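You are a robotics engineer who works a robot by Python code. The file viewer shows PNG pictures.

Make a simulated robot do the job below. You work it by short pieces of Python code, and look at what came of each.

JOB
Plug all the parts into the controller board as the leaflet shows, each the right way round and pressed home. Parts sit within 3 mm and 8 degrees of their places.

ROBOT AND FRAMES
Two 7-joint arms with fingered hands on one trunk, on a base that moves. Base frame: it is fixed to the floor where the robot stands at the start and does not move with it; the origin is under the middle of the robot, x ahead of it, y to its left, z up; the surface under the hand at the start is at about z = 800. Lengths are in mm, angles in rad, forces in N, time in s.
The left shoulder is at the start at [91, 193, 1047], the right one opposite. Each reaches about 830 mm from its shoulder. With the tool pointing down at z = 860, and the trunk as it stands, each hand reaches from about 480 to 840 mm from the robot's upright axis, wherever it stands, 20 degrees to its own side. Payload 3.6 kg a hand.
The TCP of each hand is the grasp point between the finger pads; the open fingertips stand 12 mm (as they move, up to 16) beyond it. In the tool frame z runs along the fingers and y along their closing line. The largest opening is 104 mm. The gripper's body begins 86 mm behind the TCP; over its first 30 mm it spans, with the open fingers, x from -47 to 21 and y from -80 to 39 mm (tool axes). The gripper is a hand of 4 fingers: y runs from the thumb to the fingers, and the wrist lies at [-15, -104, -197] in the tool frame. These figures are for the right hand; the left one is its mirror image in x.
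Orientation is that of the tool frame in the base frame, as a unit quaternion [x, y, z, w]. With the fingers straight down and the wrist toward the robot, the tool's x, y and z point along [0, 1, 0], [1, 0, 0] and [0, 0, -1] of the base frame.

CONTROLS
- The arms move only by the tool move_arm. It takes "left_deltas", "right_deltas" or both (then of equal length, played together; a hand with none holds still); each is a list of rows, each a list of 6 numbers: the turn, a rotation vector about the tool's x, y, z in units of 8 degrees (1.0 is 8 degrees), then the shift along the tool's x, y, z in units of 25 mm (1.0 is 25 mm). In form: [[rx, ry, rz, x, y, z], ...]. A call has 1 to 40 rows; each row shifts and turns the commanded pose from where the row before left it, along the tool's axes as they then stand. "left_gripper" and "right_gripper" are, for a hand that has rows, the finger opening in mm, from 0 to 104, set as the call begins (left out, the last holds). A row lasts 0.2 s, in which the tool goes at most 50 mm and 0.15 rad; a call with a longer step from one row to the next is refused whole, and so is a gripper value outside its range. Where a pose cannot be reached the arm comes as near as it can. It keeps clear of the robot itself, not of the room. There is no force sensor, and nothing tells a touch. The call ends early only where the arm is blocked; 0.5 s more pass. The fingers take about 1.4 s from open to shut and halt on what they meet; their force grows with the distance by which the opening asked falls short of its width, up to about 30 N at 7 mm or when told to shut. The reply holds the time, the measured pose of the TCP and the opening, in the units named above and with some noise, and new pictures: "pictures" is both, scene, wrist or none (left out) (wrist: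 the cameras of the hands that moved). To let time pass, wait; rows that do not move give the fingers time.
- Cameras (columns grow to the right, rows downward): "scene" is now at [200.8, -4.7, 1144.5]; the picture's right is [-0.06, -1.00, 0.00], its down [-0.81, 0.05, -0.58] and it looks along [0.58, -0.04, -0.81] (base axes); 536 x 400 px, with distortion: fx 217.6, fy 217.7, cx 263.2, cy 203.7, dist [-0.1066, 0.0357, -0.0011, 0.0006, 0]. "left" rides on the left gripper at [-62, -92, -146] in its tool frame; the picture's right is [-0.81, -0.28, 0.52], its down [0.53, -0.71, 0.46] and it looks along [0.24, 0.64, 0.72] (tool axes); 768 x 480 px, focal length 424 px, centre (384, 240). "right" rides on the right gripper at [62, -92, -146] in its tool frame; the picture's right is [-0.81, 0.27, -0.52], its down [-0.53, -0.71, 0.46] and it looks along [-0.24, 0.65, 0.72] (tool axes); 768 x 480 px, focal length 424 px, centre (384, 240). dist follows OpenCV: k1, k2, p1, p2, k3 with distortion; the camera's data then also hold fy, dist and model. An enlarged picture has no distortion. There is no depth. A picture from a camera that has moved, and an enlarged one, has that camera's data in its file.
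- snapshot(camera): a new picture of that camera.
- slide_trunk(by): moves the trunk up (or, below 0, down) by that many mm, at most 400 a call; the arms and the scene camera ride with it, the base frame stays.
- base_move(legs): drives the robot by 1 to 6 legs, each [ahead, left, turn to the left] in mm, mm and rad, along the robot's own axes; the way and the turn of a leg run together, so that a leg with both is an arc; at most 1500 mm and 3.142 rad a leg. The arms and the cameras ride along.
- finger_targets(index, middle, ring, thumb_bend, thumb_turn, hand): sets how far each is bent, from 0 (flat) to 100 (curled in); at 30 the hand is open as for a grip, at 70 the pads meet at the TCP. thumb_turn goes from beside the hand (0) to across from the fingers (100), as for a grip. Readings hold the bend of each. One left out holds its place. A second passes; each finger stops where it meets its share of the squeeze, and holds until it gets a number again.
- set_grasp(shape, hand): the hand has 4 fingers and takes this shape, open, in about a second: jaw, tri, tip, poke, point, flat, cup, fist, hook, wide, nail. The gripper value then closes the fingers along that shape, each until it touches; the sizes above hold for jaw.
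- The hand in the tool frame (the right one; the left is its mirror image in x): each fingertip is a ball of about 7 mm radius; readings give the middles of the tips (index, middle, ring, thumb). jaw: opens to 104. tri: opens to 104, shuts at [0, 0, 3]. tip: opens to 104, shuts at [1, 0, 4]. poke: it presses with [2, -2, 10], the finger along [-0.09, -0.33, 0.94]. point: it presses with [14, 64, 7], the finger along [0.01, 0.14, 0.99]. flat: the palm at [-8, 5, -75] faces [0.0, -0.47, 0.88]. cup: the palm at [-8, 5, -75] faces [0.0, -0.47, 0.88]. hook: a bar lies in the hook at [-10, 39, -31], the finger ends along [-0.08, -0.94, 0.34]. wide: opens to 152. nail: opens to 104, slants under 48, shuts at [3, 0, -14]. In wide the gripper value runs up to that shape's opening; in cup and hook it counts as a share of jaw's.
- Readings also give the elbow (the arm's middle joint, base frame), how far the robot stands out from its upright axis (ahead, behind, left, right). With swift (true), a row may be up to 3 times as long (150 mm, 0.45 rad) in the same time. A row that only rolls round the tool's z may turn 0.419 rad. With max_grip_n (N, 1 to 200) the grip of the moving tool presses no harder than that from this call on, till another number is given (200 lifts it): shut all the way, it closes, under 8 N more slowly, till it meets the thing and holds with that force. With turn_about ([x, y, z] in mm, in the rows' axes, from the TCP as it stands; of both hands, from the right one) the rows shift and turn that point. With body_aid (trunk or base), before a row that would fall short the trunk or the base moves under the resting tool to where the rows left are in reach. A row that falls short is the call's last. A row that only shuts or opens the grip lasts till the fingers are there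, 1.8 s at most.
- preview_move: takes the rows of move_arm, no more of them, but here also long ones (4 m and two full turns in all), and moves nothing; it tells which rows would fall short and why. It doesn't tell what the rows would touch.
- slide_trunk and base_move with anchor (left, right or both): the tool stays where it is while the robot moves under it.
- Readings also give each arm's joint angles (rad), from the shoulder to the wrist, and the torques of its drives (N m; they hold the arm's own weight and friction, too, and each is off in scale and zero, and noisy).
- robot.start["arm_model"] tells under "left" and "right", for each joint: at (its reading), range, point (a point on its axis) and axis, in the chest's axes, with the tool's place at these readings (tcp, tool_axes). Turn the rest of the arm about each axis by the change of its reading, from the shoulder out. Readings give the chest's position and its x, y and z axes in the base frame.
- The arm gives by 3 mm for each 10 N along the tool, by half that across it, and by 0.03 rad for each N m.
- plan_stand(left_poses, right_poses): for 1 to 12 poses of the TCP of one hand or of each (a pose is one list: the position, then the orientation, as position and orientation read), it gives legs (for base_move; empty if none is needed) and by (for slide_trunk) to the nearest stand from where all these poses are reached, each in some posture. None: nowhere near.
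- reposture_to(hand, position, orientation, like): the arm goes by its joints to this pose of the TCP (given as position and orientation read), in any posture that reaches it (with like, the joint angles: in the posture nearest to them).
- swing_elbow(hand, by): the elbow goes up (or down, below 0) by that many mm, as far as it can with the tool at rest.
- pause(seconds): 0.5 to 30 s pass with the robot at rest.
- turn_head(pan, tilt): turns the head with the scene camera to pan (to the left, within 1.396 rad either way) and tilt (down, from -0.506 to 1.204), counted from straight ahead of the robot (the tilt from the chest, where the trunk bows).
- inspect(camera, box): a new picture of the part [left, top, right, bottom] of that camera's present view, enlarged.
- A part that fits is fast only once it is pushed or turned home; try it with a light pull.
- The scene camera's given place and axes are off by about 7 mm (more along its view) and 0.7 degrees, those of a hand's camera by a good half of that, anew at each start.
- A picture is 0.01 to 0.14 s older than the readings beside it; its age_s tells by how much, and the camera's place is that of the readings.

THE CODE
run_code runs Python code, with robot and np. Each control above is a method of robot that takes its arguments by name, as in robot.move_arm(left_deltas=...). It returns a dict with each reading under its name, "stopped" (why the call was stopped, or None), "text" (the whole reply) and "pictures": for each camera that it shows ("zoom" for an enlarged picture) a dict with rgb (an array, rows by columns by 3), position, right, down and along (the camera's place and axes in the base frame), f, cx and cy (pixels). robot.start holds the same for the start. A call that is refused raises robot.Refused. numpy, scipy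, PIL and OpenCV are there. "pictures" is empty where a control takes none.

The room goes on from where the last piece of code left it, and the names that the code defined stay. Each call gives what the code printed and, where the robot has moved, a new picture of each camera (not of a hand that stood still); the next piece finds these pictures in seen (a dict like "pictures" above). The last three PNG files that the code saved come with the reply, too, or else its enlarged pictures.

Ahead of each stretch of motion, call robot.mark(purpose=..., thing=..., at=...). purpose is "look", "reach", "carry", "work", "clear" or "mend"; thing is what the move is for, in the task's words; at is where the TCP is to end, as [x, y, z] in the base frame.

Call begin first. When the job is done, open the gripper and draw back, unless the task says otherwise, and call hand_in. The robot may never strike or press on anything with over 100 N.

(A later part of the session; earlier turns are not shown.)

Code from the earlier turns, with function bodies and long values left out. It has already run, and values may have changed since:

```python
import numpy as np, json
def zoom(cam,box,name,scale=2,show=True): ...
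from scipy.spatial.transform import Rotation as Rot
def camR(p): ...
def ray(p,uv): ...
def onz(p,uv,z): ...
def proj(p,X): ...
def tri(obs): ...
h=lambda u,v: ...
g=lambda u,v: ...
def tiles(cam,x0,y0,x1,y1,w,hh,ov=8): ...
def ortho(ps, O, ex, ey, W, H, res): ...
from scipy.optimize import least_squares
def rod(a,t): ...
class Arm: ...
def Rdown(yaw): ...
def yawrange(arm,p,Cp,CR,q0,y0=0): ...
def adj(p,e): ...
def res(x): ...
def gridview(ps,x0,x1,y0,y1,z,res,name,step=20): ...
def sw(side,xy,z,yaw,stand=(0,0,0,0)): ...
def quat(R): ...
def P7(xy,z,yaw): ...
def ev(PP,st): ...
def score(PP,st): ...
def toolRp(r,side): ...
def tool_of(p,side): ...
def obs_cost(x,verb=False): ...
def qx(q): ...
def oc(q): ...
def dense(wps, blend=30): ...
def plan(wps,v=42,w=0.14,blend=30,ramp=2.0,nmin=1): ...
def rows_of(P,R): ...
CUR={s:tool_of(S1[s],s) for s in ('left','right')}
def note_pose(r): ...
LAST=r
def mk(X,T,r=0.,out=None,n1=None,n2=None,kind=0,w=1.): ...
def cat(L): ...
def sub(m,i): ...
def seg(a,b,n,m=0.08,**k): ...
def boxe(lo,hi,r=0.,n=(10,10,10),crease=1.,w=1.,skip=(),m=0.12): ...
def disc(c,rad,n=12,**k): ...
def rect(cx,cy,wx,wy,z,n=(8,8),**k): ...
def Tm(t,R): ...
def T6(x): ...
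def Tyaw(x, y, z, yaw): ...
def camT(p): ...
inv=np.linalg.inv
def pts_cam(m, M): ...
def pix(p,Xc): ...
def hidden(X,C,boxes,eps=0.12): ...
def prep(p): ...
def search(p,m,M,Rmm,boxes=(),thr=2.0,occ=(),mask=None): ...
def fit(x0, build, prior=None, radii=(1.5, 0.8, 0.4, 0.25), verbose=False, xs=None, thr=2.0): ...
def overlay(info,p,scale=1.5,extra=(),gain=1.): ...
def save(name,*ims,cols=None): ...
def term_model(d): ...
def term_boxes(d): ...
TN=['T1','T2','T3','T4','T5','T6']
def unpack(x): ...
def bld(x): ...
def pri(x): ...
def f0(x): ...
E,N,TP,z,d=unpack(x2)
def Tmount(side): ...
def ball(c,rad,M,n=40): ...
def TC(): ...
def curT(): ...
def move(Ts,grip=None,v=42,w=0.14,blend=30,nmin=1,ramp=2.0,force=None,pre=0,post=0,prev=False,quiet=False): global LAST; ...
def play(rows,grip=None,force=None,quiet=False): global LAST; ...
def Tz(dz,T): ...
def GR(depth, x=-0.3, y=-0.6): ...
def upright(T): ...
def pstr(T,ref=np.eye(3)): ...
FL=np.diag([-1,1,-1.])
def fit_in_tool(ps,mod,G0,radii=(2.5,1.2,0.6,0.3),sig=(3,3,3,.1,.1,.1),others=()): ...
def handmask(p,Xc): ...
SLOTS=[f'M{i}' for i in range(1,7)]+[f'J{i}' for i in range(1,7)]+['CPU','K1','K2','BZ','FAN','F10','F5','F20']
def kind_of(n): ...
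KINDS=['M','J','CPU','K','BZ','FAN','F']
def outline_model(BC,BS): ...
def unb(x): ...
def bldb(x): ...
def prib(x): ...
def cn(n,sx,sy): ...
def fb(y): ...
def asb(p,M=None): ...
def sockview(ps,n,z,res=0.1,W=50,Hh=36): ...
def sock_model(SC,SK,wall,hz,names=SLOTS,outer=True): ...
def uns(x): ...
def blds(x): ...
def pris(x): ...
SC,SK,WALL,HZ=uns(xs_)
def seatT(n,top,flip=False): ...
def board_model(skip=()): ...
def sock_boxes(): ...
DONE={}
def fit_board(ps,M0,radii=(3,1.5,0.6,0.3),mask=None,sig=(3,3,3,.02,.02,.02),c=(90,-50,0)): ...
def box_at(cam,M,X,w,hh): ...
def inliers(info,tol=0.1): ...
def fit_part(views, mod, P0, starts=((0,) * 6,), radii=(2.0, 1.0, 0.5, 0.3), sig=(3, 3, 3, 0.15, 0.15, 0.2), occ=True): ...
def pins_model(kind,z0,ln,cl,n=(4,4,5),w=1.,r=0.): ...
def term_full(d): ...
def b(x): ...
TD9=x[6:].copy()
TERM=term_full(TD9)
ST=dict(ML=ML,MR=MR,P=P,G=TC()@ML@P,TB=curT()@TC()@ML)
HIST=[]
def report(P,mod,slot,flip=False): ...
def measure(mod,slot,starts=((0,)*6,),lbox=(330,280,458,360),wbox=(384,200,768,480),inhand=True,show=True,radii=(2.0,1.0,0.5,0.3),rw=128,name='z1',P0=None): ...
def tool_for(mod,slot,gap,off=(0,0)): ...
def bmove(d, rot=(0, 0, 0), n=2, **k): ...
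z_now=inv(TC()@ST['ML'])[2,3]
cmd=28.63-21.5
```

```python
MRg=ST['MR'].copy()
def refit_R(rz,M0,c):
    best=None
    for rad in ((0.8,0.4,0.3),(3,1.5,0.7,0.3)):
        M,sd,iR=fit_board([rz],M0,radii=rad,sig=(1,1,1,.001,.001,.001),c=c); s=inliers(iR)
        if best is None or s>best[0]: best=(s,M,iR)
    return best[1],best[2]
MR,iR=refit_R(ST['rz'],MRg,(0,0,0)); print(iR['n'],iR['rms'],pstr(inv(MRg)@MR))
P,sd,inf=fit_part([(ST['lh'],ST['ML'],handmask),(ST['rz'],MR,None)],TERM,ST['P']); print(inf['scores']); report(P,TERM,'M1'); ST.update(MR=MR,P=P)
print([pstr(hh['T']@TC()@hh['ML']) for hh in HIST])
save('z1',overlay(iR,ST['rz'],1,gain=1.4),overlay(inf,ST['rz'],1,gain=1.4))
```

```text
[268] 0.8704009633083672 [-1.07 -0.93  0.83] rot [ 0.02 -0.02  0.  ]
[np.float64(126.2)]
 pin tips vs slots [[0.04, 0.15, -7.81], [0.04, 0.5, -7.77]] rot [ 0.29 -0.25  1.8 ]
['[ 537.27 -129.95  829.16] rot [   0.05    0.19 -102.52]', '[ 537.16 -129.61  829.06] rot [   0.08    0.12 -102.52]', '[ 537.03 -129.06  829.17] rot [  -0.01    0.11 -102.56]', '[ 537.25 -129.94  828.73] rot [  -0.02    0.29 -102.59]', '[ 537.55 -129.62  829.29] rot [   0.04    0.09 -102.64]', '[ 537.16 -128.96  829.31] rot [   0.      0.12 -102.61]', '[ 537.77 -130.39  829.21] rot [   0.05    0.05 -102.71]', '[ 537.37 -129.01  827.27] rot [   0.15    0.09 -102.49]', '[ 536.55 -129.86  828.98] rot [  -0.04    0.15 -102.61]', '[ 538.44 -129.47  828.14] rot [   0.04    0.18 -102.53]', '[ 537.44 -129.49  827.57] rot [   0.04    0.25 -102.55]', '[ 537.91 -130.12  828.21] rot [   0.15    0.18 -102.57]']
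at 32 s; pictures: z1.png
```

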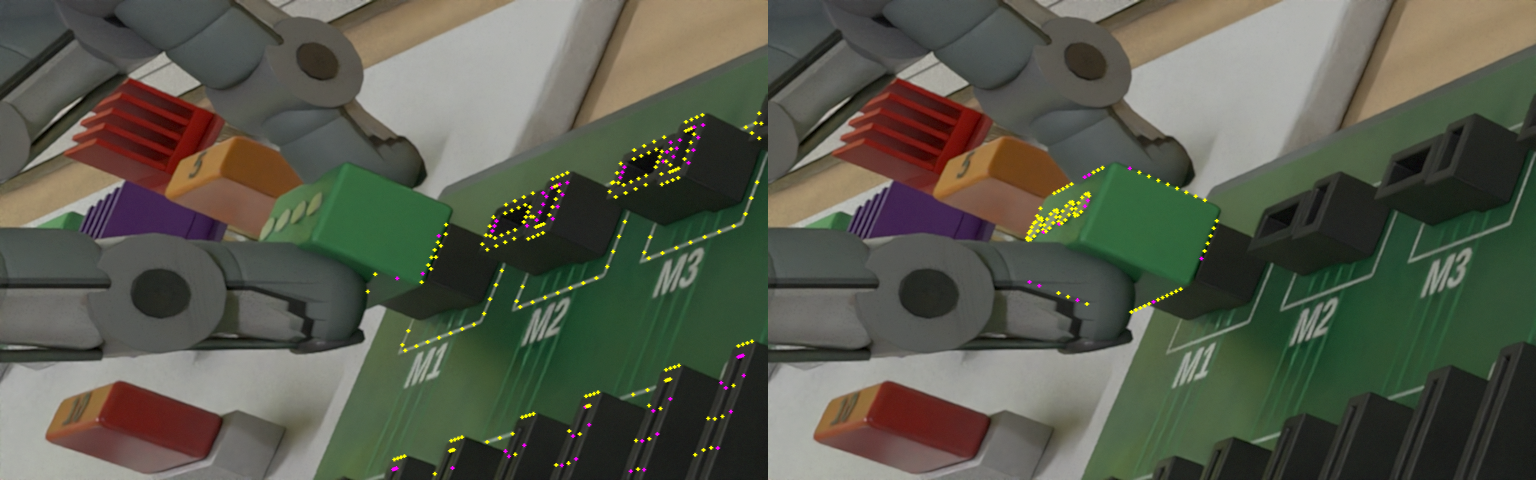

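```python
def measT():
    R,t=toolRp(LAST,'left'); return Tm((t+CUR['left'][0])/2,CUR['left'][1])
CMD=Tz(1.2,measT())
def play(rows,grip=None,force=None,quiet=False,free=False):
    global LAST,CMD
    kw={}
    if grip is not None: kw['left_gripper']=float(grip)
    if force is not None: kw['max_grip_n']=float(force)
    r=robot.move_arm(left_deltas=rows,pictures='wrist',**kw); note_pose(r); LAST=r
    for row in rows: CMD=CMD@Tm(np.array(row[3:])*25.,Rot.from_rotvec(np.radians(np.array(row[:3])*8.)).as_matrix())
    D=inv(CMD)@measT(); dv=measT()[:3,3]-CMD[:3,3]
    if free: CMD=CMD@Tm(0.25*D[:3,3],Rot.from_rotvec(0.25*Rot.from_matrix(D[:3,:3]).as_rotvec()).as_matrix())
    if not quiet or r['stopped']: print('t',r['time_s'],'rows',len(rows),'stop',r['stopped'],'pos',measT()[:3,3].round(1),'act-cmd',dv.round(1),'w',r['left_gripper_width'],'tips',r['left_fingertips'][0],r['left_fingertips'][3],'tq',r['left_joint torques'][:3])
    if r['stopped'] or np.linalg.norm(dv)>20: print(r['text']); raise RuntimeError('stopped')
    return r
def mkrows(Ts,v=42,w=0.14,blend=30,nmin=1,ramp=2.0,pre=0,post=0):
    wps=[(CMD[:3,3],CMD[:3,:3])]+[((T[0][:3,3],T[0][:3,:3],T[1]) if isinstance(T,tuple) else (T[:3,3],T[:3,:3])) for T in Ts]
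    return [[0]*6]*pre+rows_of(*plan(wps,v=v,w=w,blend=blend,nmin=nmin,ramp=ramp))+[[0]*6]*post
def move(Ts,grip=None,force=None,free=False,check=False,**k):
    rows=mkrows(Ts,**k)
    if check:
        txt=robot.preview_move(left_deltas=rows)['text']
        if 'every row' not in txt: print(txt); raise RuntimeError('out of reach')
    return play(rows,grip,force,free=free)
def atz(T,z):
    T=T.copy(); T[2,3]=z; return T
def mark(purpose,thing,T): robot.mark(purpose=purpose,thing=thing,at=T[:3,3].round(1).tolist())
def done(slot,mod,P=None):
    c=SC[SLOTS.index(slot)]; o=np.array([c[0],c[1],HZ+mod['H']]); DONE[slot]=[(np.array(lo)+o,np.array(hi)+o) for lo,hi in mod['boxes'][2:]]
TW={n:Tyaw(TP[i,0]+0.8,TP[i,1],836.2,-14.9) for i,n in enumerate(TN)}
def reach(Pw,G,thing,grip,zt=888,above=0,pre=1,rise=None,**k):
    tgt=Tz(above,Pw@inv(G)); mark('reach',thing,tgt)
    move([(atz(CMD,zt),22),(atz(tgt,zt-4),26),tgt],grip=grip,pre=pre,free=True,check=True,**k); return tgt
def look(mod,G0,box=(330,280,458,360),name='z1',scale=1.0,**k):
    p=zoom('left',box,'a',show=False); G,sd,inf=fit_in_tool([p],mod,G0,**k)
    print(' part in tool',pstr(G,FL),'n',inf['n'],round(inf['rms'],2),'inl',round(inliers(inf),1),'world',pstr(measT()@G)); ST['G']=G; ST['lp']=p
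    if name: save(name,overlay(inf,p,scale,gain=1.4))
    return G
def release(thing,grip):
    mark('clear',thing,CMD); play([[0]*6],grip=grip,quiet=True)
done('M1',TERM)
release('first green terminal block',28)
reach(TW['T2'],GR(6.5),'second green terminal block',None,pre=0)
G=look(TERM,GR(6.5))
```

```text
t 36.5 rows 14 stop None pos [684.1 270.2 831.3] act-cmd [-3.2  2.3 -2.2] w 28.4 tips [0.0, 21.0, 3.6] [0.4, -22.3, 2.6] tq [6.77, 9.89, 7.15]
 part in tool [-5.15 -5.76 -9.59] rot [ 1.04 -0.93 -1.67] n [51] 1.21 inl 27.7 world [677.19 266.69 840.87] rot [  -0.26   -1.93 -106.44]
at 36 s; pictures: scene, left, z1.png
```

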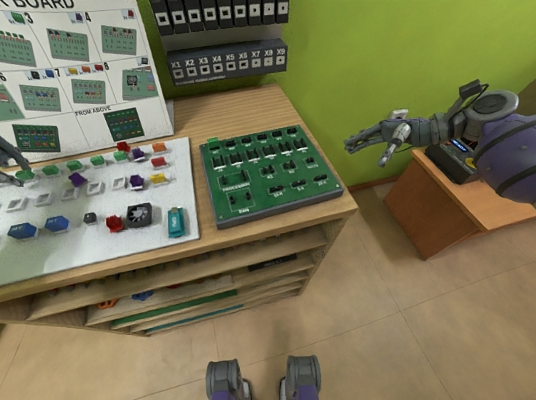

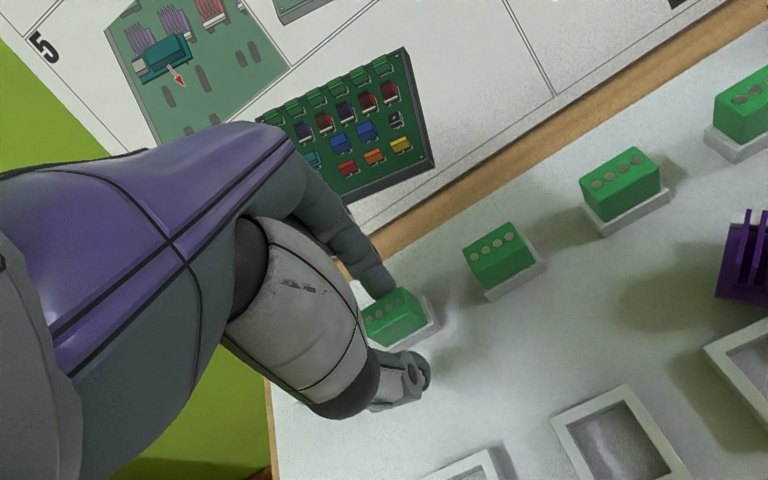

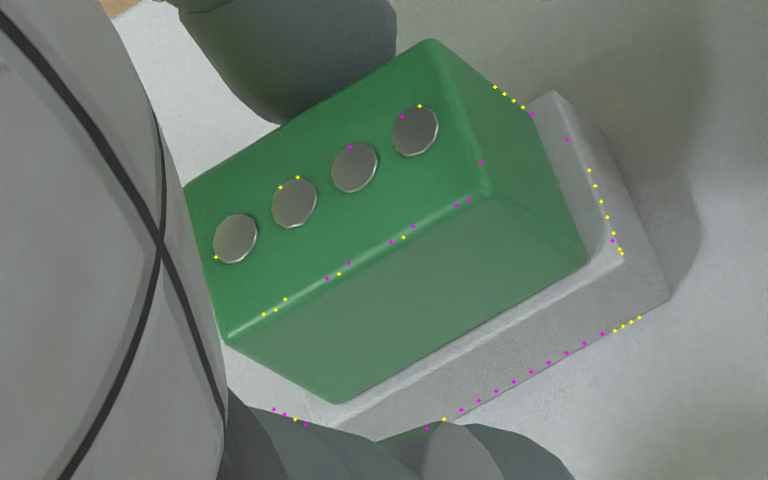

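```python
Ci=Tz(1.2,Tm((HIST[-1]['T'][:3,3]+HIST[-1]['rd'][:3,3])/2,HIST[-1]['T'][:3,:3]))
CUM=inv(Ci)@TW['T2']@inv(GR(6.5)); FREE=[(np.eye(4),Ci,0.7),(CUM.copy(),measT(),1.)]; C0=Ci.copy()
def recmd():
    global C0,CMD
    F=FREE[-14:]
    def f(x):
        A=C0@T6(x); out=[]
        for k,(cu,me,w) in enumerate(F):
            D=inv(A@cu)@me; w=w*0.9**(len(F)-1-k); out+=list(w*D[:3,3]/1.0)+list(w*Rot.from_matrix(D[:3,:3]).as_rotvec()/0.005)
        return out
    C0=C0@T6(least_squares(f,np.zeros(6),x_scale=[1,1,1,.003,.003,.003]).x); CMD=C0@CUM
def play(rows,grip=None,force=None,quiet=False,free=False):
    global LAST,CMD,CUM
    kw={}
    if grip is not None: kw['left_gripper']=float(grip)
    if force is not None: kw['max_grip_n']=float(force)
    r=robot.move_arm(left_deltas=rows,pictures='wrist',**kw); note_pose(r); LAST=r
    for row in rows: CUM=CUM@Tm(np.array(row[3:])*25.,Rot.from_rotvec(np.radians(np.array(row[:3])*8.)).as_matrix())
    CMD=C0@CUM; dv=measT()[:3,3]-CMD[:3,3]; dr=np.degrees(Rot.from_matrix(measT()[:3,:3]@CMD[:3,:3].T).as_rotvec())
    if free: FREE.append((CUM.copy(),measT(),1.)); recmd()
    if not quiet or r['stopped']: print('t',r['time_s'],'rows',len(rows),'stop',r['stopped'],'pos',measT()[:3,3].round(1),'act-cmd',dv.round(1),dr.round(2),'w',r['left_gripper_width'],'tips',r['left_fingertips'][0],r['left_fingertips'][3],'tq',r['left_joint torques'][:3])
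    if r['stopped'] or np.linalg.norm(dv)>20: print(r['text']); raise RuntimeError('stopped')
    return r
recmd(); print(pstr(inv(CMD)@measT()),pstr(inv(C0)@Ci))
G,sd,inf=fit_in_tool([ST['lp']],TERM,inv(measT())@TW['T2']); print(pstr(G,FL),inliers(inf),pstr(measT()@G)); ST['G']=G
save('z1',overlay(inf,ST['lp'],1,gain=1.4))
```

```text
[ 0.37 -0.44  0.14] rot [-0.05 -0.02  0.17] [-1.03  1.03 -0.32] rot [0.06 0.23 0.31]
[-1.39  2.64 -4.05] rot [-0.94  0.1  -0.3 ] 99.06491686668224 [686.28 268.15 835.34] rot [  -0.71    0.61 -105.08]
at 36 s; pictures: z1.png
```

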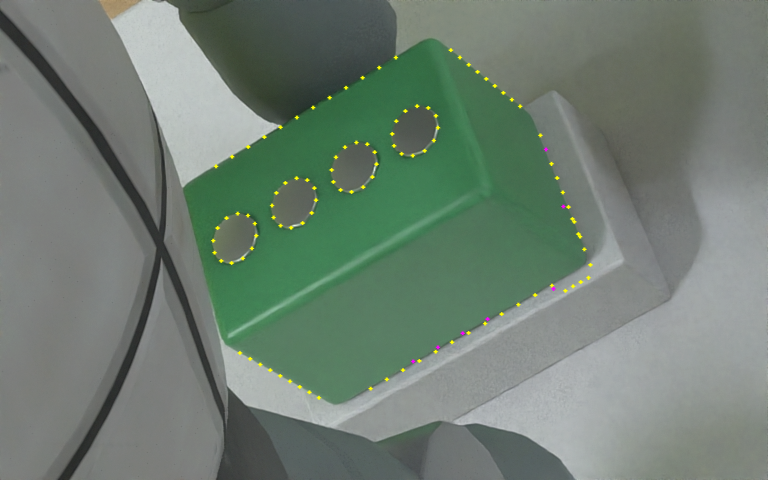

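```python
TERM0=dict(TERM); TERM0['m']=term_model(TD9[:7]); TERM0['boxes']=[]
def centre(Gdes,tol=1.0,ytol=3):
    G=ST['G']; Pw=CMD@G; yaw=np.degrees(Rot.from_matrix(Gdes[:3,:3].T@G[:3,:3]).as_rotvec()[2])
    d=G[:3,3]-Gdes[:3,3]
    if np.abs(d).max()<tol and abs(yaw)<ytol: return
    D=Tm(d,Rot.from_euler('z',-yaw if abs(yaw)>=1.5 else 0,degrees=True).as_matrix())
    move([CMD@D],v=5,w=0.1,ramp=1); ST['G']=inv(D)@G
def carry(mod,slot,Gg,thing,gap=3.5,zt=892,off=(0,0.15),**k):
    Pt=seatT(slot,HZ+mod['H']+mod['pin']+gap); Pt[:2,3]+=off
    hov=TBW@Pt@inv(Gg); mark('carry',thing,hov); ST['G']=Gg; ST['TB']=TBW
    move([(atz(CMD,zt),26),(atz(hov,zt+2),22),hov],free=True,check=True,**k)
TBW=Tyaw(537.4,-129.6,829.1,-12.58)
def measure(mod,slot,starts=((0,)*6,),lbox=(330,280,458,360),wbox=(384,200,768,480),inhand=True,show=True,radii=(2.0,1.0,0.5,0.3),rw=128,name='z1',P0=None):
    lh=zoom('left',lbox,'a',show=False); lw=zoom('left',wbox,'a',show=False)
    cs=np.r_[SC[SLOTS.index(slot)],0]
    ML,sd,iL=fit_board([lw,lh],inv(measT()@TC())@ST['TB'],mask=handmask)
    if P0 is None: P0=inv(ML)@inv(TC())@ST['G'] if inhand else ST['P']
    c=(P0@[0,0,-mod['H']/2-6,1])[:3]; rz=zoom('right',box_at('right',ST['MR'],c,rw,int(rw*0.625)),'a',show=False)
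    MR,iR=refit_R(rz,ST['MR'],cs)
    P,sd,inf=fit_part([(lh,ML,handmask),(rz,MR,None)],mod,P0,starts,radii=radii)
    ST.update(ML=ML,MR=MR,P=P,G=TC()@ML@P,TB=measT()@TC()@ML,lh=lh,lw=lw,rz=rz,iL=iL,iR=iR,inf=inf)
    HIST.append(dict(T=curT(),ML=ML,P=P,cam=camT(lh),rd=Tm(*toolRp(LAST,'left')[::-1]),slot=slot,cum=CUM.copy()))
    print(' L',iL['n'],round(iL['rms'],2),'R',iR['n'],round(iR['rms'],2),'part',inf['n'],round(inf['rms'],2),'inl',[float(a) for a in inf['scores'][:3]],'| in tool',pstr(ST['G'],FL),'| tool',pstr(inv(TC()@ML),FL))
    e=report(P,mod,slot); ST['e']=e
    if show: save(name,overlay(inf,lh,1.0,gain=1.4),overlay(inf,rz,1.0,gain=1.4))
    return e
def tool_for(mod,slot,gap,off=(0,0.15)):
    Pt=seatT(slot,HZ+mod['H']+mod['pin']+gap); Pt[:2,3]+=off
    Tb=inv(TC()@ST['ML']); return CMD@inv(Tb)@Pt@inv(ST['P'])@Tb
def Grot(G,rx=0,ry=0,rz=0):
    G=G.copy(); G[:3,:3]=G[:3,:3]@Rot.from_rotvec(np.radians([rx,ry,rz])).as_matrix(); return G
YS=[(0,0,0,0,0,a) for a in (0,-0.08,-0.16,0.06)]
centre(GR(6.8,-0.5,-0.8))
play([[0]*6],grip=0,force=15)
G=look(TERM0,ST['G'],name='z2')
Gg=Grot(GR(7.0,-0.6,-0.9),-1.5,0,4); Gg[2,3]=G[2,3]
carry(TERM,'M2',Gg,'second green terminal block to M2')
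e=measure(TERM,'M2',YS)
```

```text
t 37.1 rows 2 stop None pos [687.9 267.6 832.3] act-cmd [ 0.4 -0.3 -0.2] [ 0.1  -0.06 -0.04] w 28.4 tips [0.0, 21.0, 3.6] [0.4, -22.3, 2.6] tq [7.94, 8.92, 7.37]
t 38.4 rows 1 stop None pos [688.2 267.4 832.5] act-cmd [ 0.7 -0.6 -0. ] [ 0.09 -0.09 -0.07] w 10.8 tips [-1.3, 11.2, 3.6] [0.5, -12.3, 2.8] tq [7.1, 9.02, 7.13]
 part in tool [-1.02 -2.62 -4.25] rot [1.13 0.85 0.06] n [78] 0.56 inl 69.1 world [685.4 267.1 836.7] rot [   1.56   -0.66 -104.61]
t 41.9 rows 15 stop None pos [ 530.9 -166.3  862.3] act-cmd [ 0.2 -1.1  2.1] [0.15 0.02 0.21] w 9.1 tips [-1.6, 11.6, 4.4] [-2.0, -12.2, 3.5] tq [15.59, 0.42, 6.62]
 L [631, 38] 0.62 R [206] 0.8 part [85, 120] 0.71 inl [159.3, 158.8, 158.5] | in tool [-2.2  -2.12 -3.27] rot [-3.04 -2.03  0.93] | tool [36.58  2.66 33.23] rot [-1.54 -0.01  3.9 ]
 pin tips vs slots [[2.74, -0.11, 4.46], [2.72, -0.68, 4.84]] rot [-1.57 -1.94 -2.99]
at 42 s; pictures: scene, left, z2.png, z1.png
```

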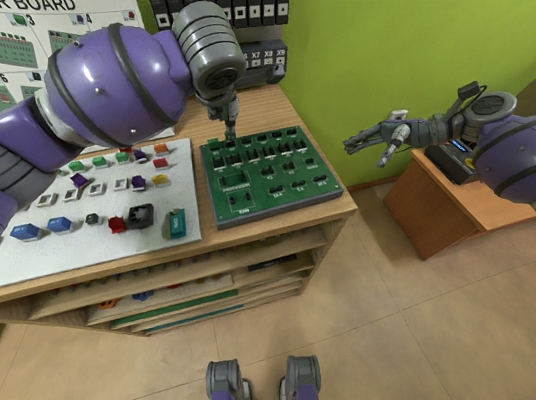

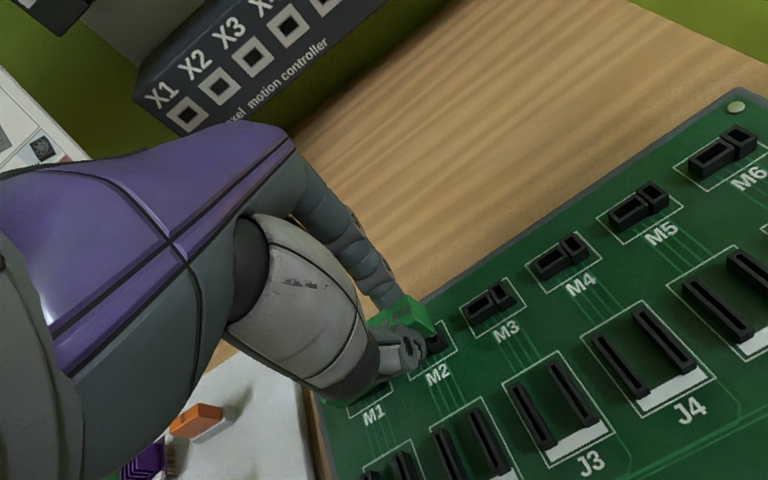

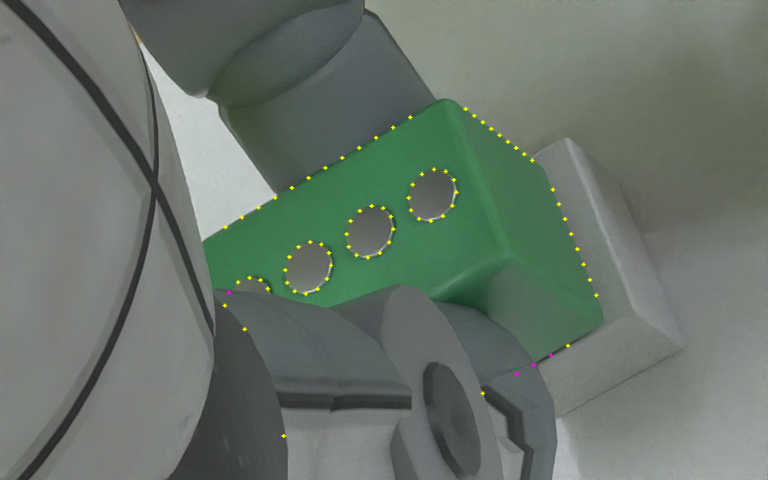

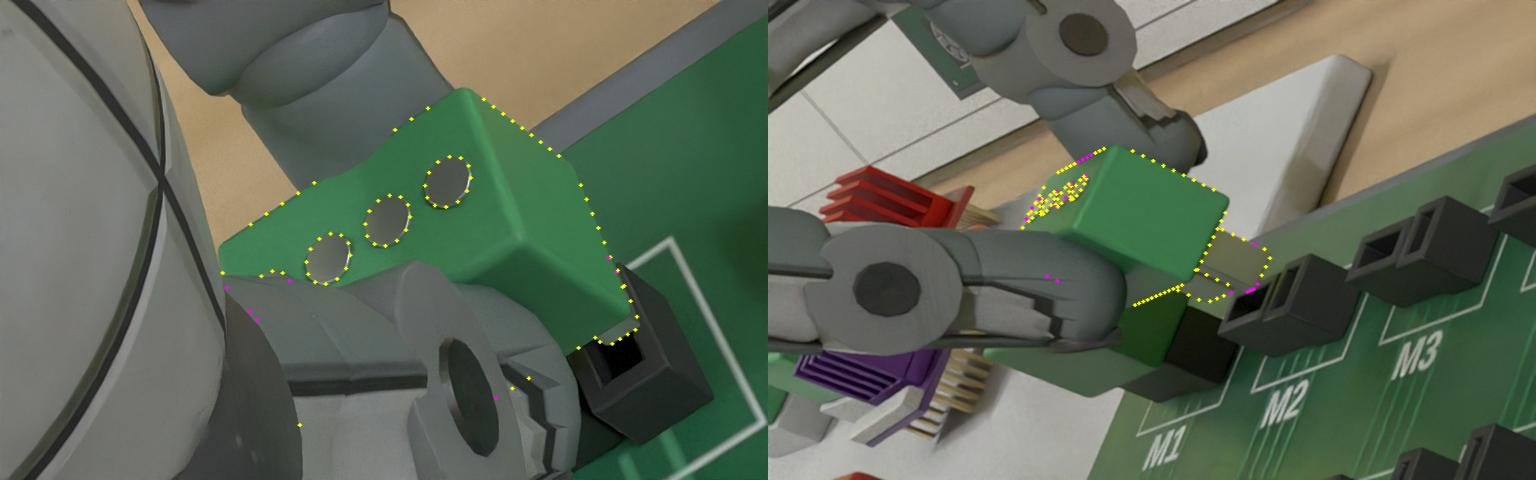

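```python
OFF=np.array([0,0.15])
def lat_err(mod,slot):
    # worst sideways error at the pins' corners
    P=ST['P']; c=SC[SLOTS.index(slot)]; k=SK[KINDS.index(kind_of(slot))]; z=-mod['H']-mod['pin']; E=[]
    for cx,wx,wy in (k[:3],k[3:]):
        for a in (-1,1):
            for b in (-1,1):
                X=np.array([cx+a*wx/2,b*wy/2,z,1]); E.append((P@X)[:2]-(c+OFF+X[:2]))
    return np.abs(E).max()
def align(mod,slot,gap=0.8,tol=0.2,nmax=3,**k):
    for i in range(nmax):
        le=lat_err(mod,slot); gp=ST['e'][:,2].min(); tilt=np.degrees(np.abs(Rot.from_matrix(ST['P'][:3,:3]).as_rotvec()[:2]).max())
        if le<tol and gp<1.6 and tilt<1.2: return True
        g_=gap if le<1.5 else gap+0.5
        if i>0: g_=min(max(gp-0.3,0.55),g_)
        move([tool_for(mod,slot,g_,OFF)],v=3,w=0.07,ramp=1,post=0); measure(mod,slot,**k)
    return lat_err(mod,slot)<tol+0.05 and ST['e'][:,2].min()<1.6
def start_in(mod,slot,d=3.0,**k):
    e=ST['e']; gp=e[:,2].mean(); ST['z0']=inv(TC()@ST['ML'])[2,3]-gp; ST['cz']=-d   # tool height at first touch; command below it
    ST['uv0']=inv(TC()@ST['ML'])[:2,3]+OFF-e[:,:2].mean(0)
    bmove(np.r_[OFF-e[:,:2].mean(0),-gp-d],n=3); return measure(mod,slot,**k)
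ok=align(TERM,'M2'); print(ok,lat_err(TERM,'M2'))
if ok:
    mark('work','second green terminal block into M2',Tz(-9,CMD)); start_in(TERM,'M2')
```

```text
t 42.9 rows 3 stop None pos [ 531.6 -163.2  857.2] act-cmd [ 0.4  0.3 -1.1] [-0.1  -0.04  0.01] w 9.1 tips [-1.6, 11.6, 4.4] [-2.0, -12.2, 3.5] tq [16.04, -0.22, 6.06]
 L [610, 37] 0.64 R [238] 0.75 part [86, 122] 0.7 inl [171.4] | in tool [-2.22 -2.14 -3.37] rot [-2.89 -1.98  1.  ] | tool [34.29  2.26 29.1 ] rot [-3.09  1.84  1.07]
 pin tips vs slots [[-0.05, 0.04, 0.4], [-0.05, 0.02, 0.42]] rot [ 0.2  -0.14 -0.08]
True 0.13036865121745622
t 43.9 rows 3 stop None pos [ 531.4 -163.9  855.4] act-cmd [ 0.  -0.2  0.5] [ 0.02 -0.09 -0.17] w 9.0 tips [-1.6, 11.6, 4.4] [-2.3, -12.5, 1.3] tq [13.48, -0.75, 5.06]
 L [593, 37] 0.61 R [252] 0.77 part [77, 105] 0.68 inl [148.4] | in tool [-2.25 -2.09 -3.78] rot [-2.81 -2.01  1.02] | tool [34.3   2.09 27.14] rot [-3.18  1.9   1.07]
 pin tips vs slots [[-0.02, -0.04, -1.16], [-0.02, -0.05, -1.14]] rot [ 0.37 -0.11 -0.06]
at 44 s; pictures: scene, left, z1.png
```

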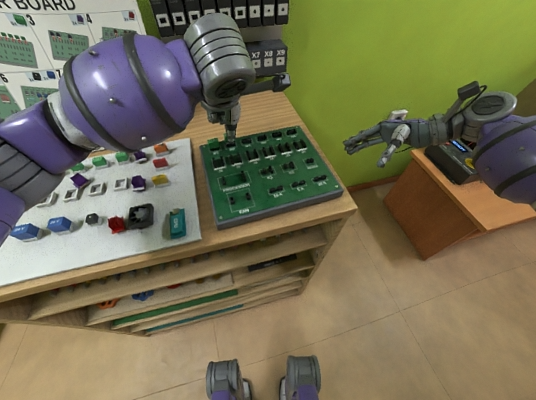

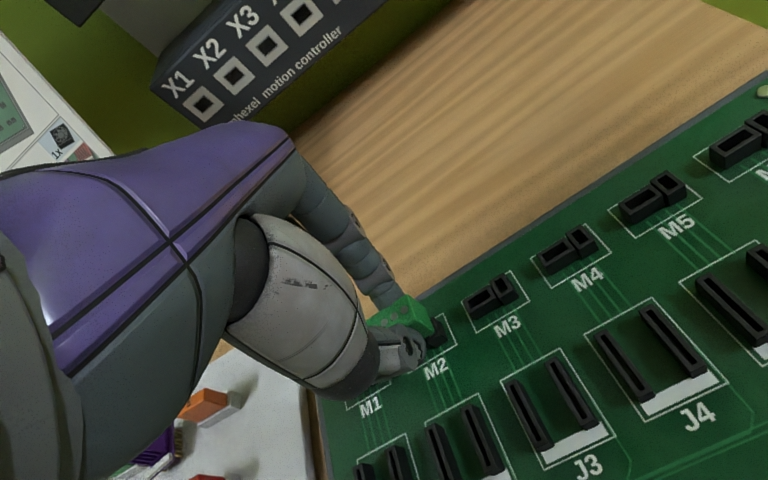

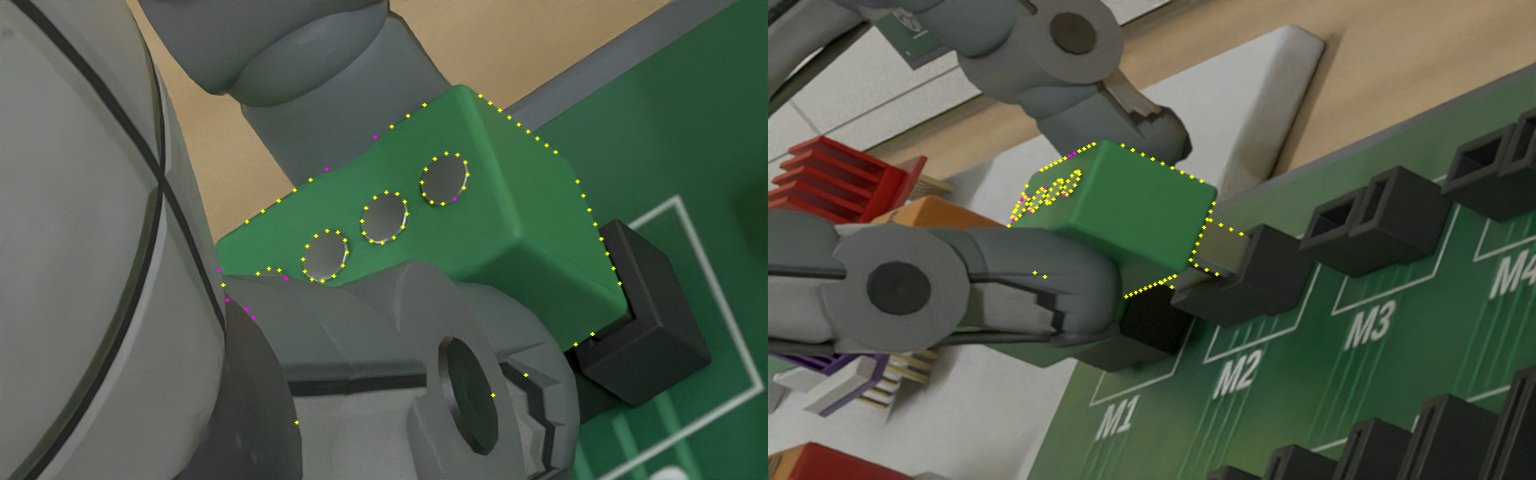

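```python
def toolb(): return inv(TC()@ST['ML'])
def press(mod,slot,to=-21,n=7,force=30,**k):
    d=np.r_[np.clip(ST['uv0']-toolb()[:2,3],-0.8,0.8),to-ST['cz']]; ST['cz']=to
    bmove(d,n=n,grip=0,force=force); Pg=ST['P'].copy(); Pg[2,3]=HZ+mod['H']+0.15
    e=measure(mod,slot,P0=Pg,starts=[(0,0,z,0,0,0) for z in (0,1.5,3)],**k); print(' deflection',round(toolb()[2,3]-ST['z0']-ST['cz'],1)); return e
def pull(mod,slot,extra=2.6,**k):
    df=toolb()[2,3]-ST['z0']-ST['cz']; ST['cz']+=df+extra; z=ST['e'][:,2].mean()
    bmove([0,0,df+extra],n=3); e=measure(mod,slot,inhand=False,**k); print(' pull: deflection',round(toolb()[2,3]-ST['z0']-ST['cz'],1),'part rose',round(e[:,2].mean()-z,2)); return e
e=press(TERM,'M2')
if e[:,2].max()<-7.6: pull(TERM,'M2',name='z2')
```

```text
t 45.5 rows 7 stop None pos [ 531.7 -164.   847.1] act-cmd [ 0.2 -0.3 10.1] [-0.57 -0.49 -0.2 ] w 7.9 tips [-0.5, 11.0, 3.7] [-1.0, -11.0, 2.3] tq [4.38, -0.01, -0.75]
 L [556, 24] 0.62 R [272] 0.8 part [68, 90] 0.76 inl [122.9, 122.6, 62.0] | in tool [-1.08 -1.41 -5.33] rot [-3.6  -1.34  2.83] | tool [35.48  1.88 18.85] rot [-3.71  1.5   1.11]
 pin tips vs slots [[-0.06, 0.1, -7.81], [-0.06, 0.43, -7.83]] rot [0.13 0.11 1.72]
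 deflection 11.2
t 46.4 rows 3 stop None pos [ 530.6 -164.5  847.8] act-cmd [-1.1 -0.6 -2.8] [ 0.09 -0.05 -0.1 ] w 7.4 tips [-0.5, 11.0, 3.7] [-1.0, -11.0, 2.3] tq [16.22, -0.69, 6.72]
 L [563, 21] 0.62 R [267] 0.82 part [66, 90] 0.69 inl [126.0] | in tool [-1.32 -1.39 -3.96] rot [-3.28 -2.01  2.6 ] | tool [35.2   1.79 20.23] rot [-3.09  1.95  1.05]
 pin tips vs slots [[-0.02, 0.04, -7.82], [-0.02, 0.34, -7.8]] rot [-0.16 -0.1   1.55]
 pull: deflection -1.2 part rose 0.01
at 46 s; pictures: scene, left, z1.png, z2.png
```

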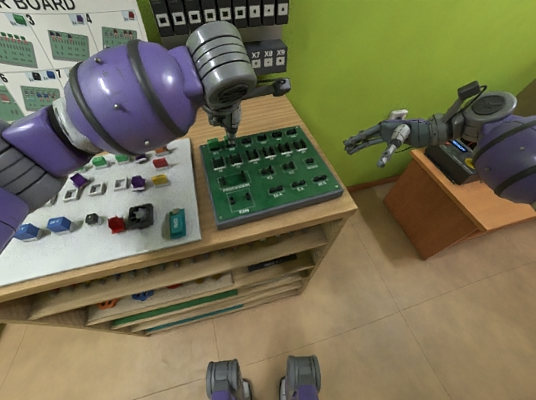

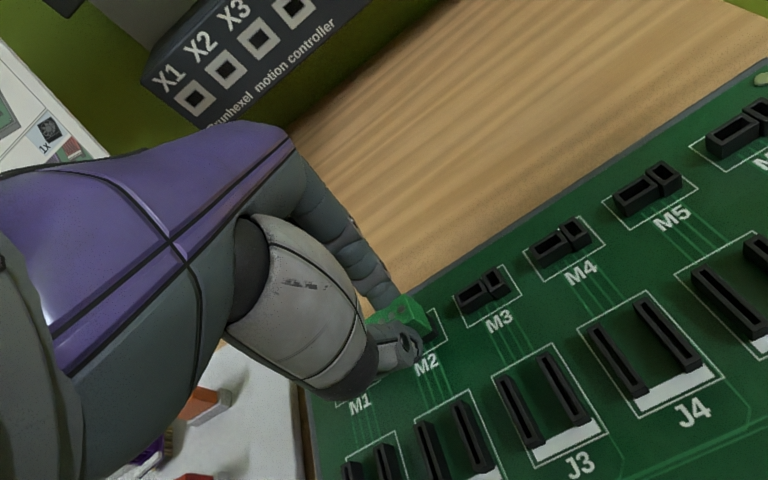

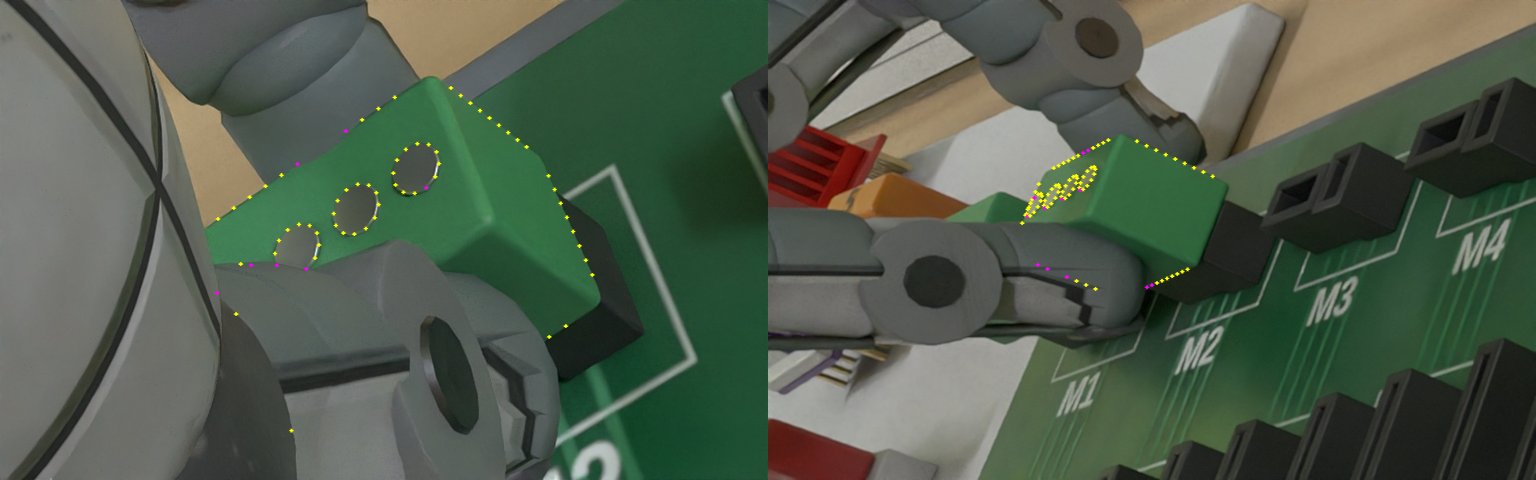

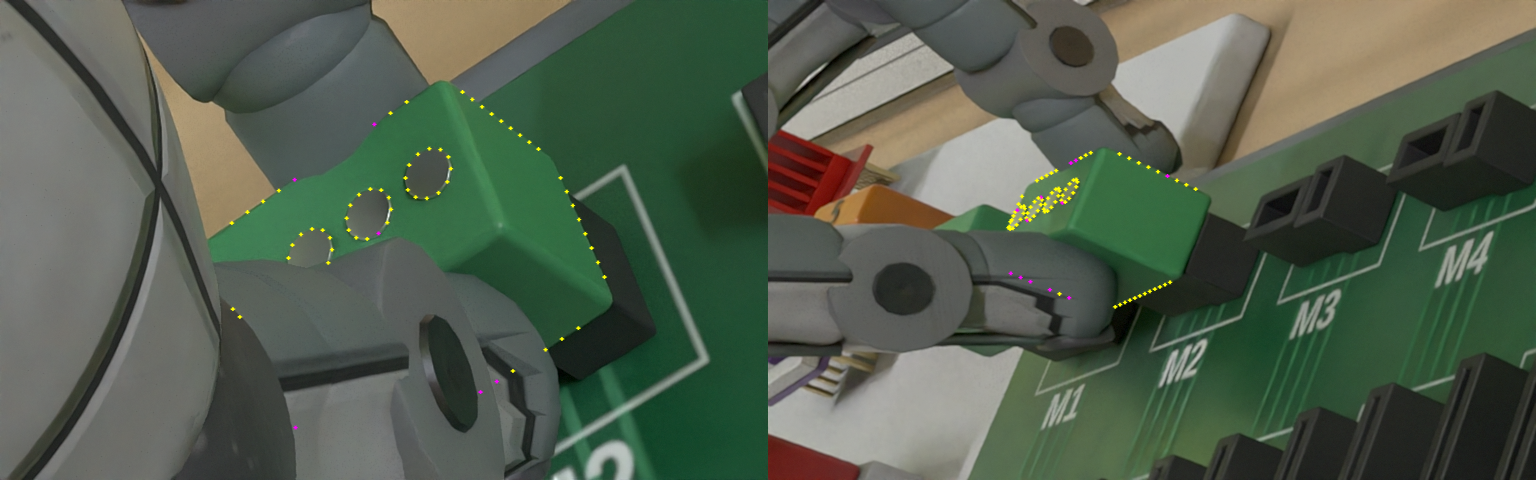

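```python
ORD={'T3':'third','T4':'fourth','T5':'fifth','T6':'sixth'}
def pick_term(n,grip=None):
    th=f'{ORD[n]} green terminal block'; Gd=GR(6.6,-0.8,-1.2)
    reach(TW[n],Gd,th,grip,pre=0)
    G=look(TERM0,inv(measT())@TW[n],name='z3')
    assert np.abs(G[:3,3]-Gd[:3,3]).max()<5
    centre(Gd,tol=1.6); play([[0]*6],grip=0,force=15)
    G=look(TERM0,ST['G'],name='z2'); assert 8<LAST['left_gripper_width']<14
    Gg=Grot(GR(7.0,G[0,3]-0.9,-1.6),-2.4,-1,2); Gg[2,3]=G[2,3]+0.6; return Gg,th
done('M2',TERM); release('second green terminal block',28)
Gg,th=pick_term('T3')
carry(TERM,'M3',Gg,th+' to M3',gap=3)
e=measure(TERM,'M3',YS)
```

```text
t 51.1 rows 14 stop None pos [675.3 217.6 834.4] act-cmd [ 0.6 -0.7  1. ] [ 0.23 -0.1  -0.18] w 29.6 tips [-0.4, 20.6, 4.4] [0.2, -22.2, 2.8] tq [8.23, 8.47, 7.09]
 part in tool [-2.13 -3.03 -0.71] rot [-0.66 -0.29  0.07] n [92] 0.72 inl 84.6 world [671.79 216.3  835.07] rot [  -0.47    0.54 -105.01]
t 51.8 rows 2 stop None pos [673.9 216.5 829.9] act-cmd [ 1.  -0.6 -1.9] [ 0.15 -0.09 -0.06] w 29.6 tips [-0.4, 20.6, 4.4] [0.2, -22.2, 2.8] tq [7.88, 8.33, 7.19]
t 53.5 rows 1 stop None pos [673.8 216.5 831.4] act-cmd [ 0.8 -0.6 -0.4] [ 0.26 -0.1  -0.02] w 10.2 tips [-5.1, 12.2, 3.7] [-0.1, -11.4, 3.2] tq [8.06, 6.3, 6.78]
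 part in tool [-2.97 -1.26 -4.56] rot [ -1.1    2.16 -10.18] n [87] 0.52 inl 81.2 world [671.78 213.98 835.97] rot [   1.59    2.84 -115.13]
t 56.9 rows 15 stop None pos [ 523.7 -197.   860.9] act-cmd [-0.5  0.9  0.8] [-0.26  0.09  0.01] w 10.1 tips [-1.7, 12.1, 3.6] [-0.1, -11.4, 3.2] tq [16.17, -0.1, 6.48]
 L [632, 55] 0.61 R [208] 0.69 part [37, 117] 1.03 inl [94.7, 83.4, 72.3] | in tool [-3.27 -1.73 -4.93] rot [-3.12  0.09 -1.85] | tool [68.46  1.86 31.98] rot [-2.48  0.65  2.01]
 pin tips vs slots [[-2.05, -0.14, 4.97], [-2.08, -0.88, 4.81]] rot [-0.65  0.84 -3.83]
at 57 s; pictures: scene, left, z3.png, z2.png, z1.png
```

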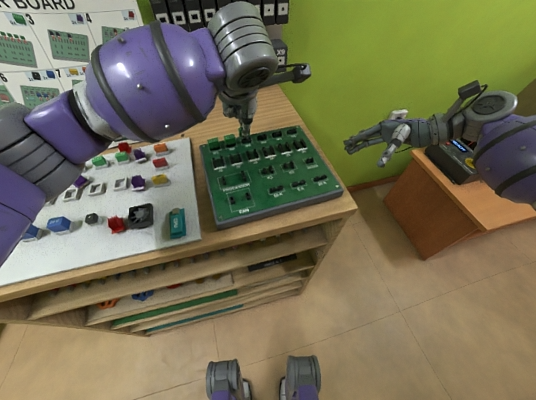

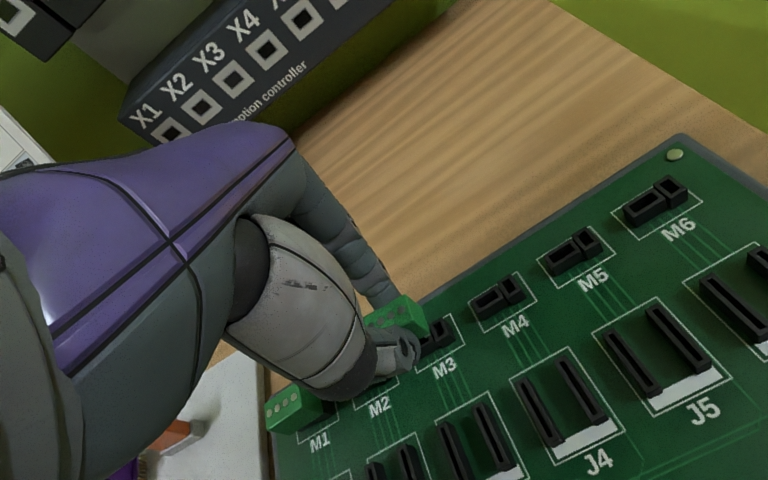

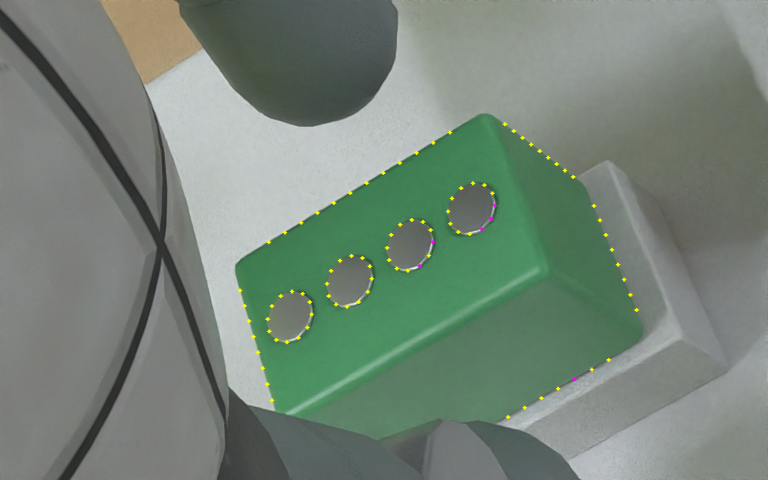

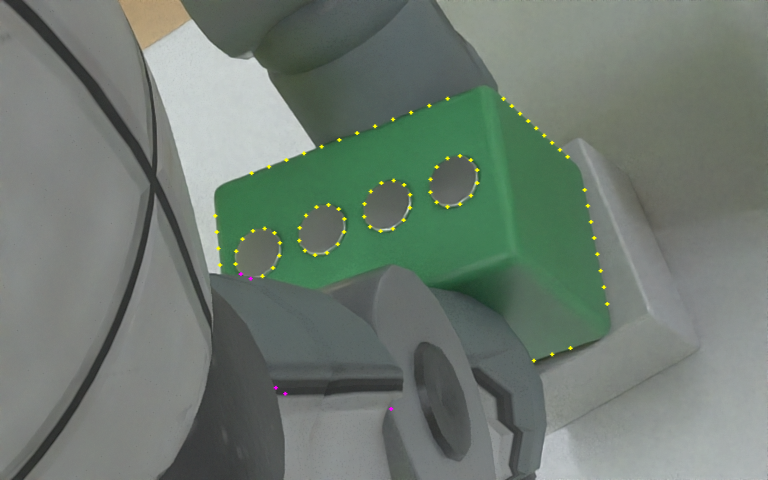

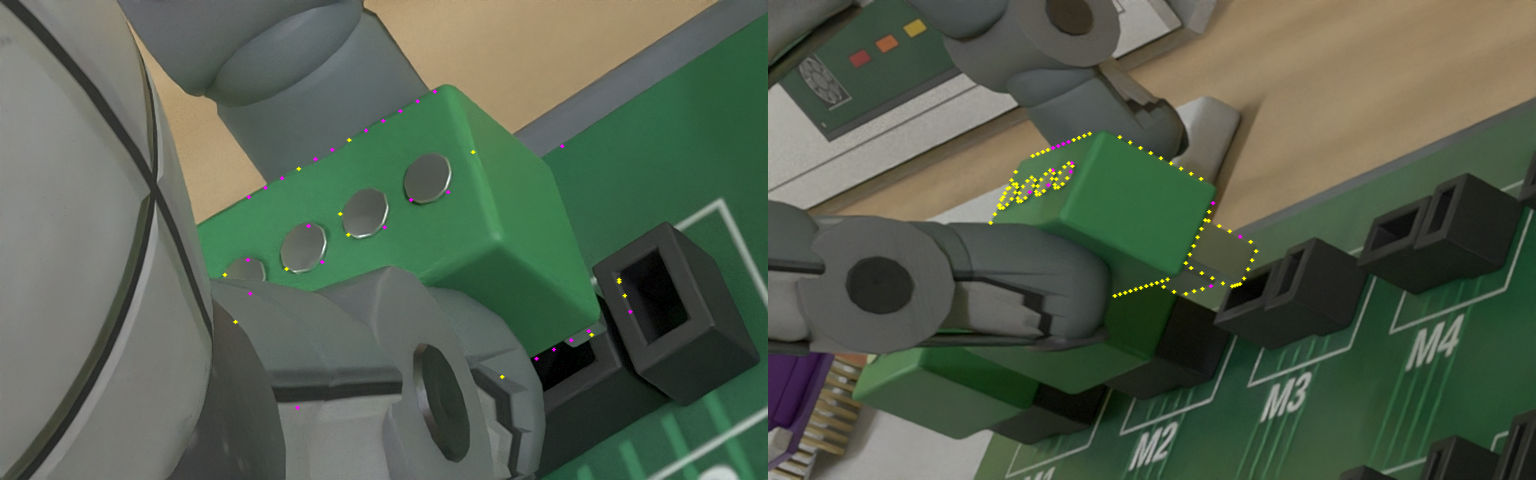

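```python
rng=np.random.default_rng(0)
def rstarts(n=24,s=(2,1.2,1.0,.03,.03,.08)): return [np.zeros(6)]+[rng.normal(size=6)*s for i in range(n)]
def refit(mod,slot,starts=None,name='z1',**k):
    P,sd,inf=fit_part([(ST['lh'],ST['ML'],handmask),(ST['rz'],ST['MR'],None)],mod,ST['P'],starts or rstarts(),**k)
    ST.update(P=P,G=TC()@ST['ML']@P,inf=inf); HIST[-1]['P']=P
    print(' part',inf['n'],round(inf['rms'],2),'inl',[float(a) for a in inf['scores'][:4]],'| in tool',pstr(ST['G'],FL)); ST['e']=report(P,mod,slot)
    save(name,overlay(inf,ST['lh'],1.0,gain=1.4),overlay(inf,ST['rz'],1.0,gain=1.4))
def good(minfrac=0.65): return ST['inf']['scores'][0]>minfrac*sum(ST['inf']['n']) and ST['inf']['rms']<0.9
refit(TERM,'M3'); print(good())
```

```text
part [86, 122] 0.67 inl [165.5, 165.4, 165.4, 165.3] | in tool [-1.15 -1.07 -4.22] rot [-2.76  0.57 -1.34]
 pin tips vs slots [[-4.35, 0.74, 4.36], [-4.37, 0.1, 4.11]] rot [-0.28  1.3  -3.33]
True
at 57 s; pictures: z1.png
```

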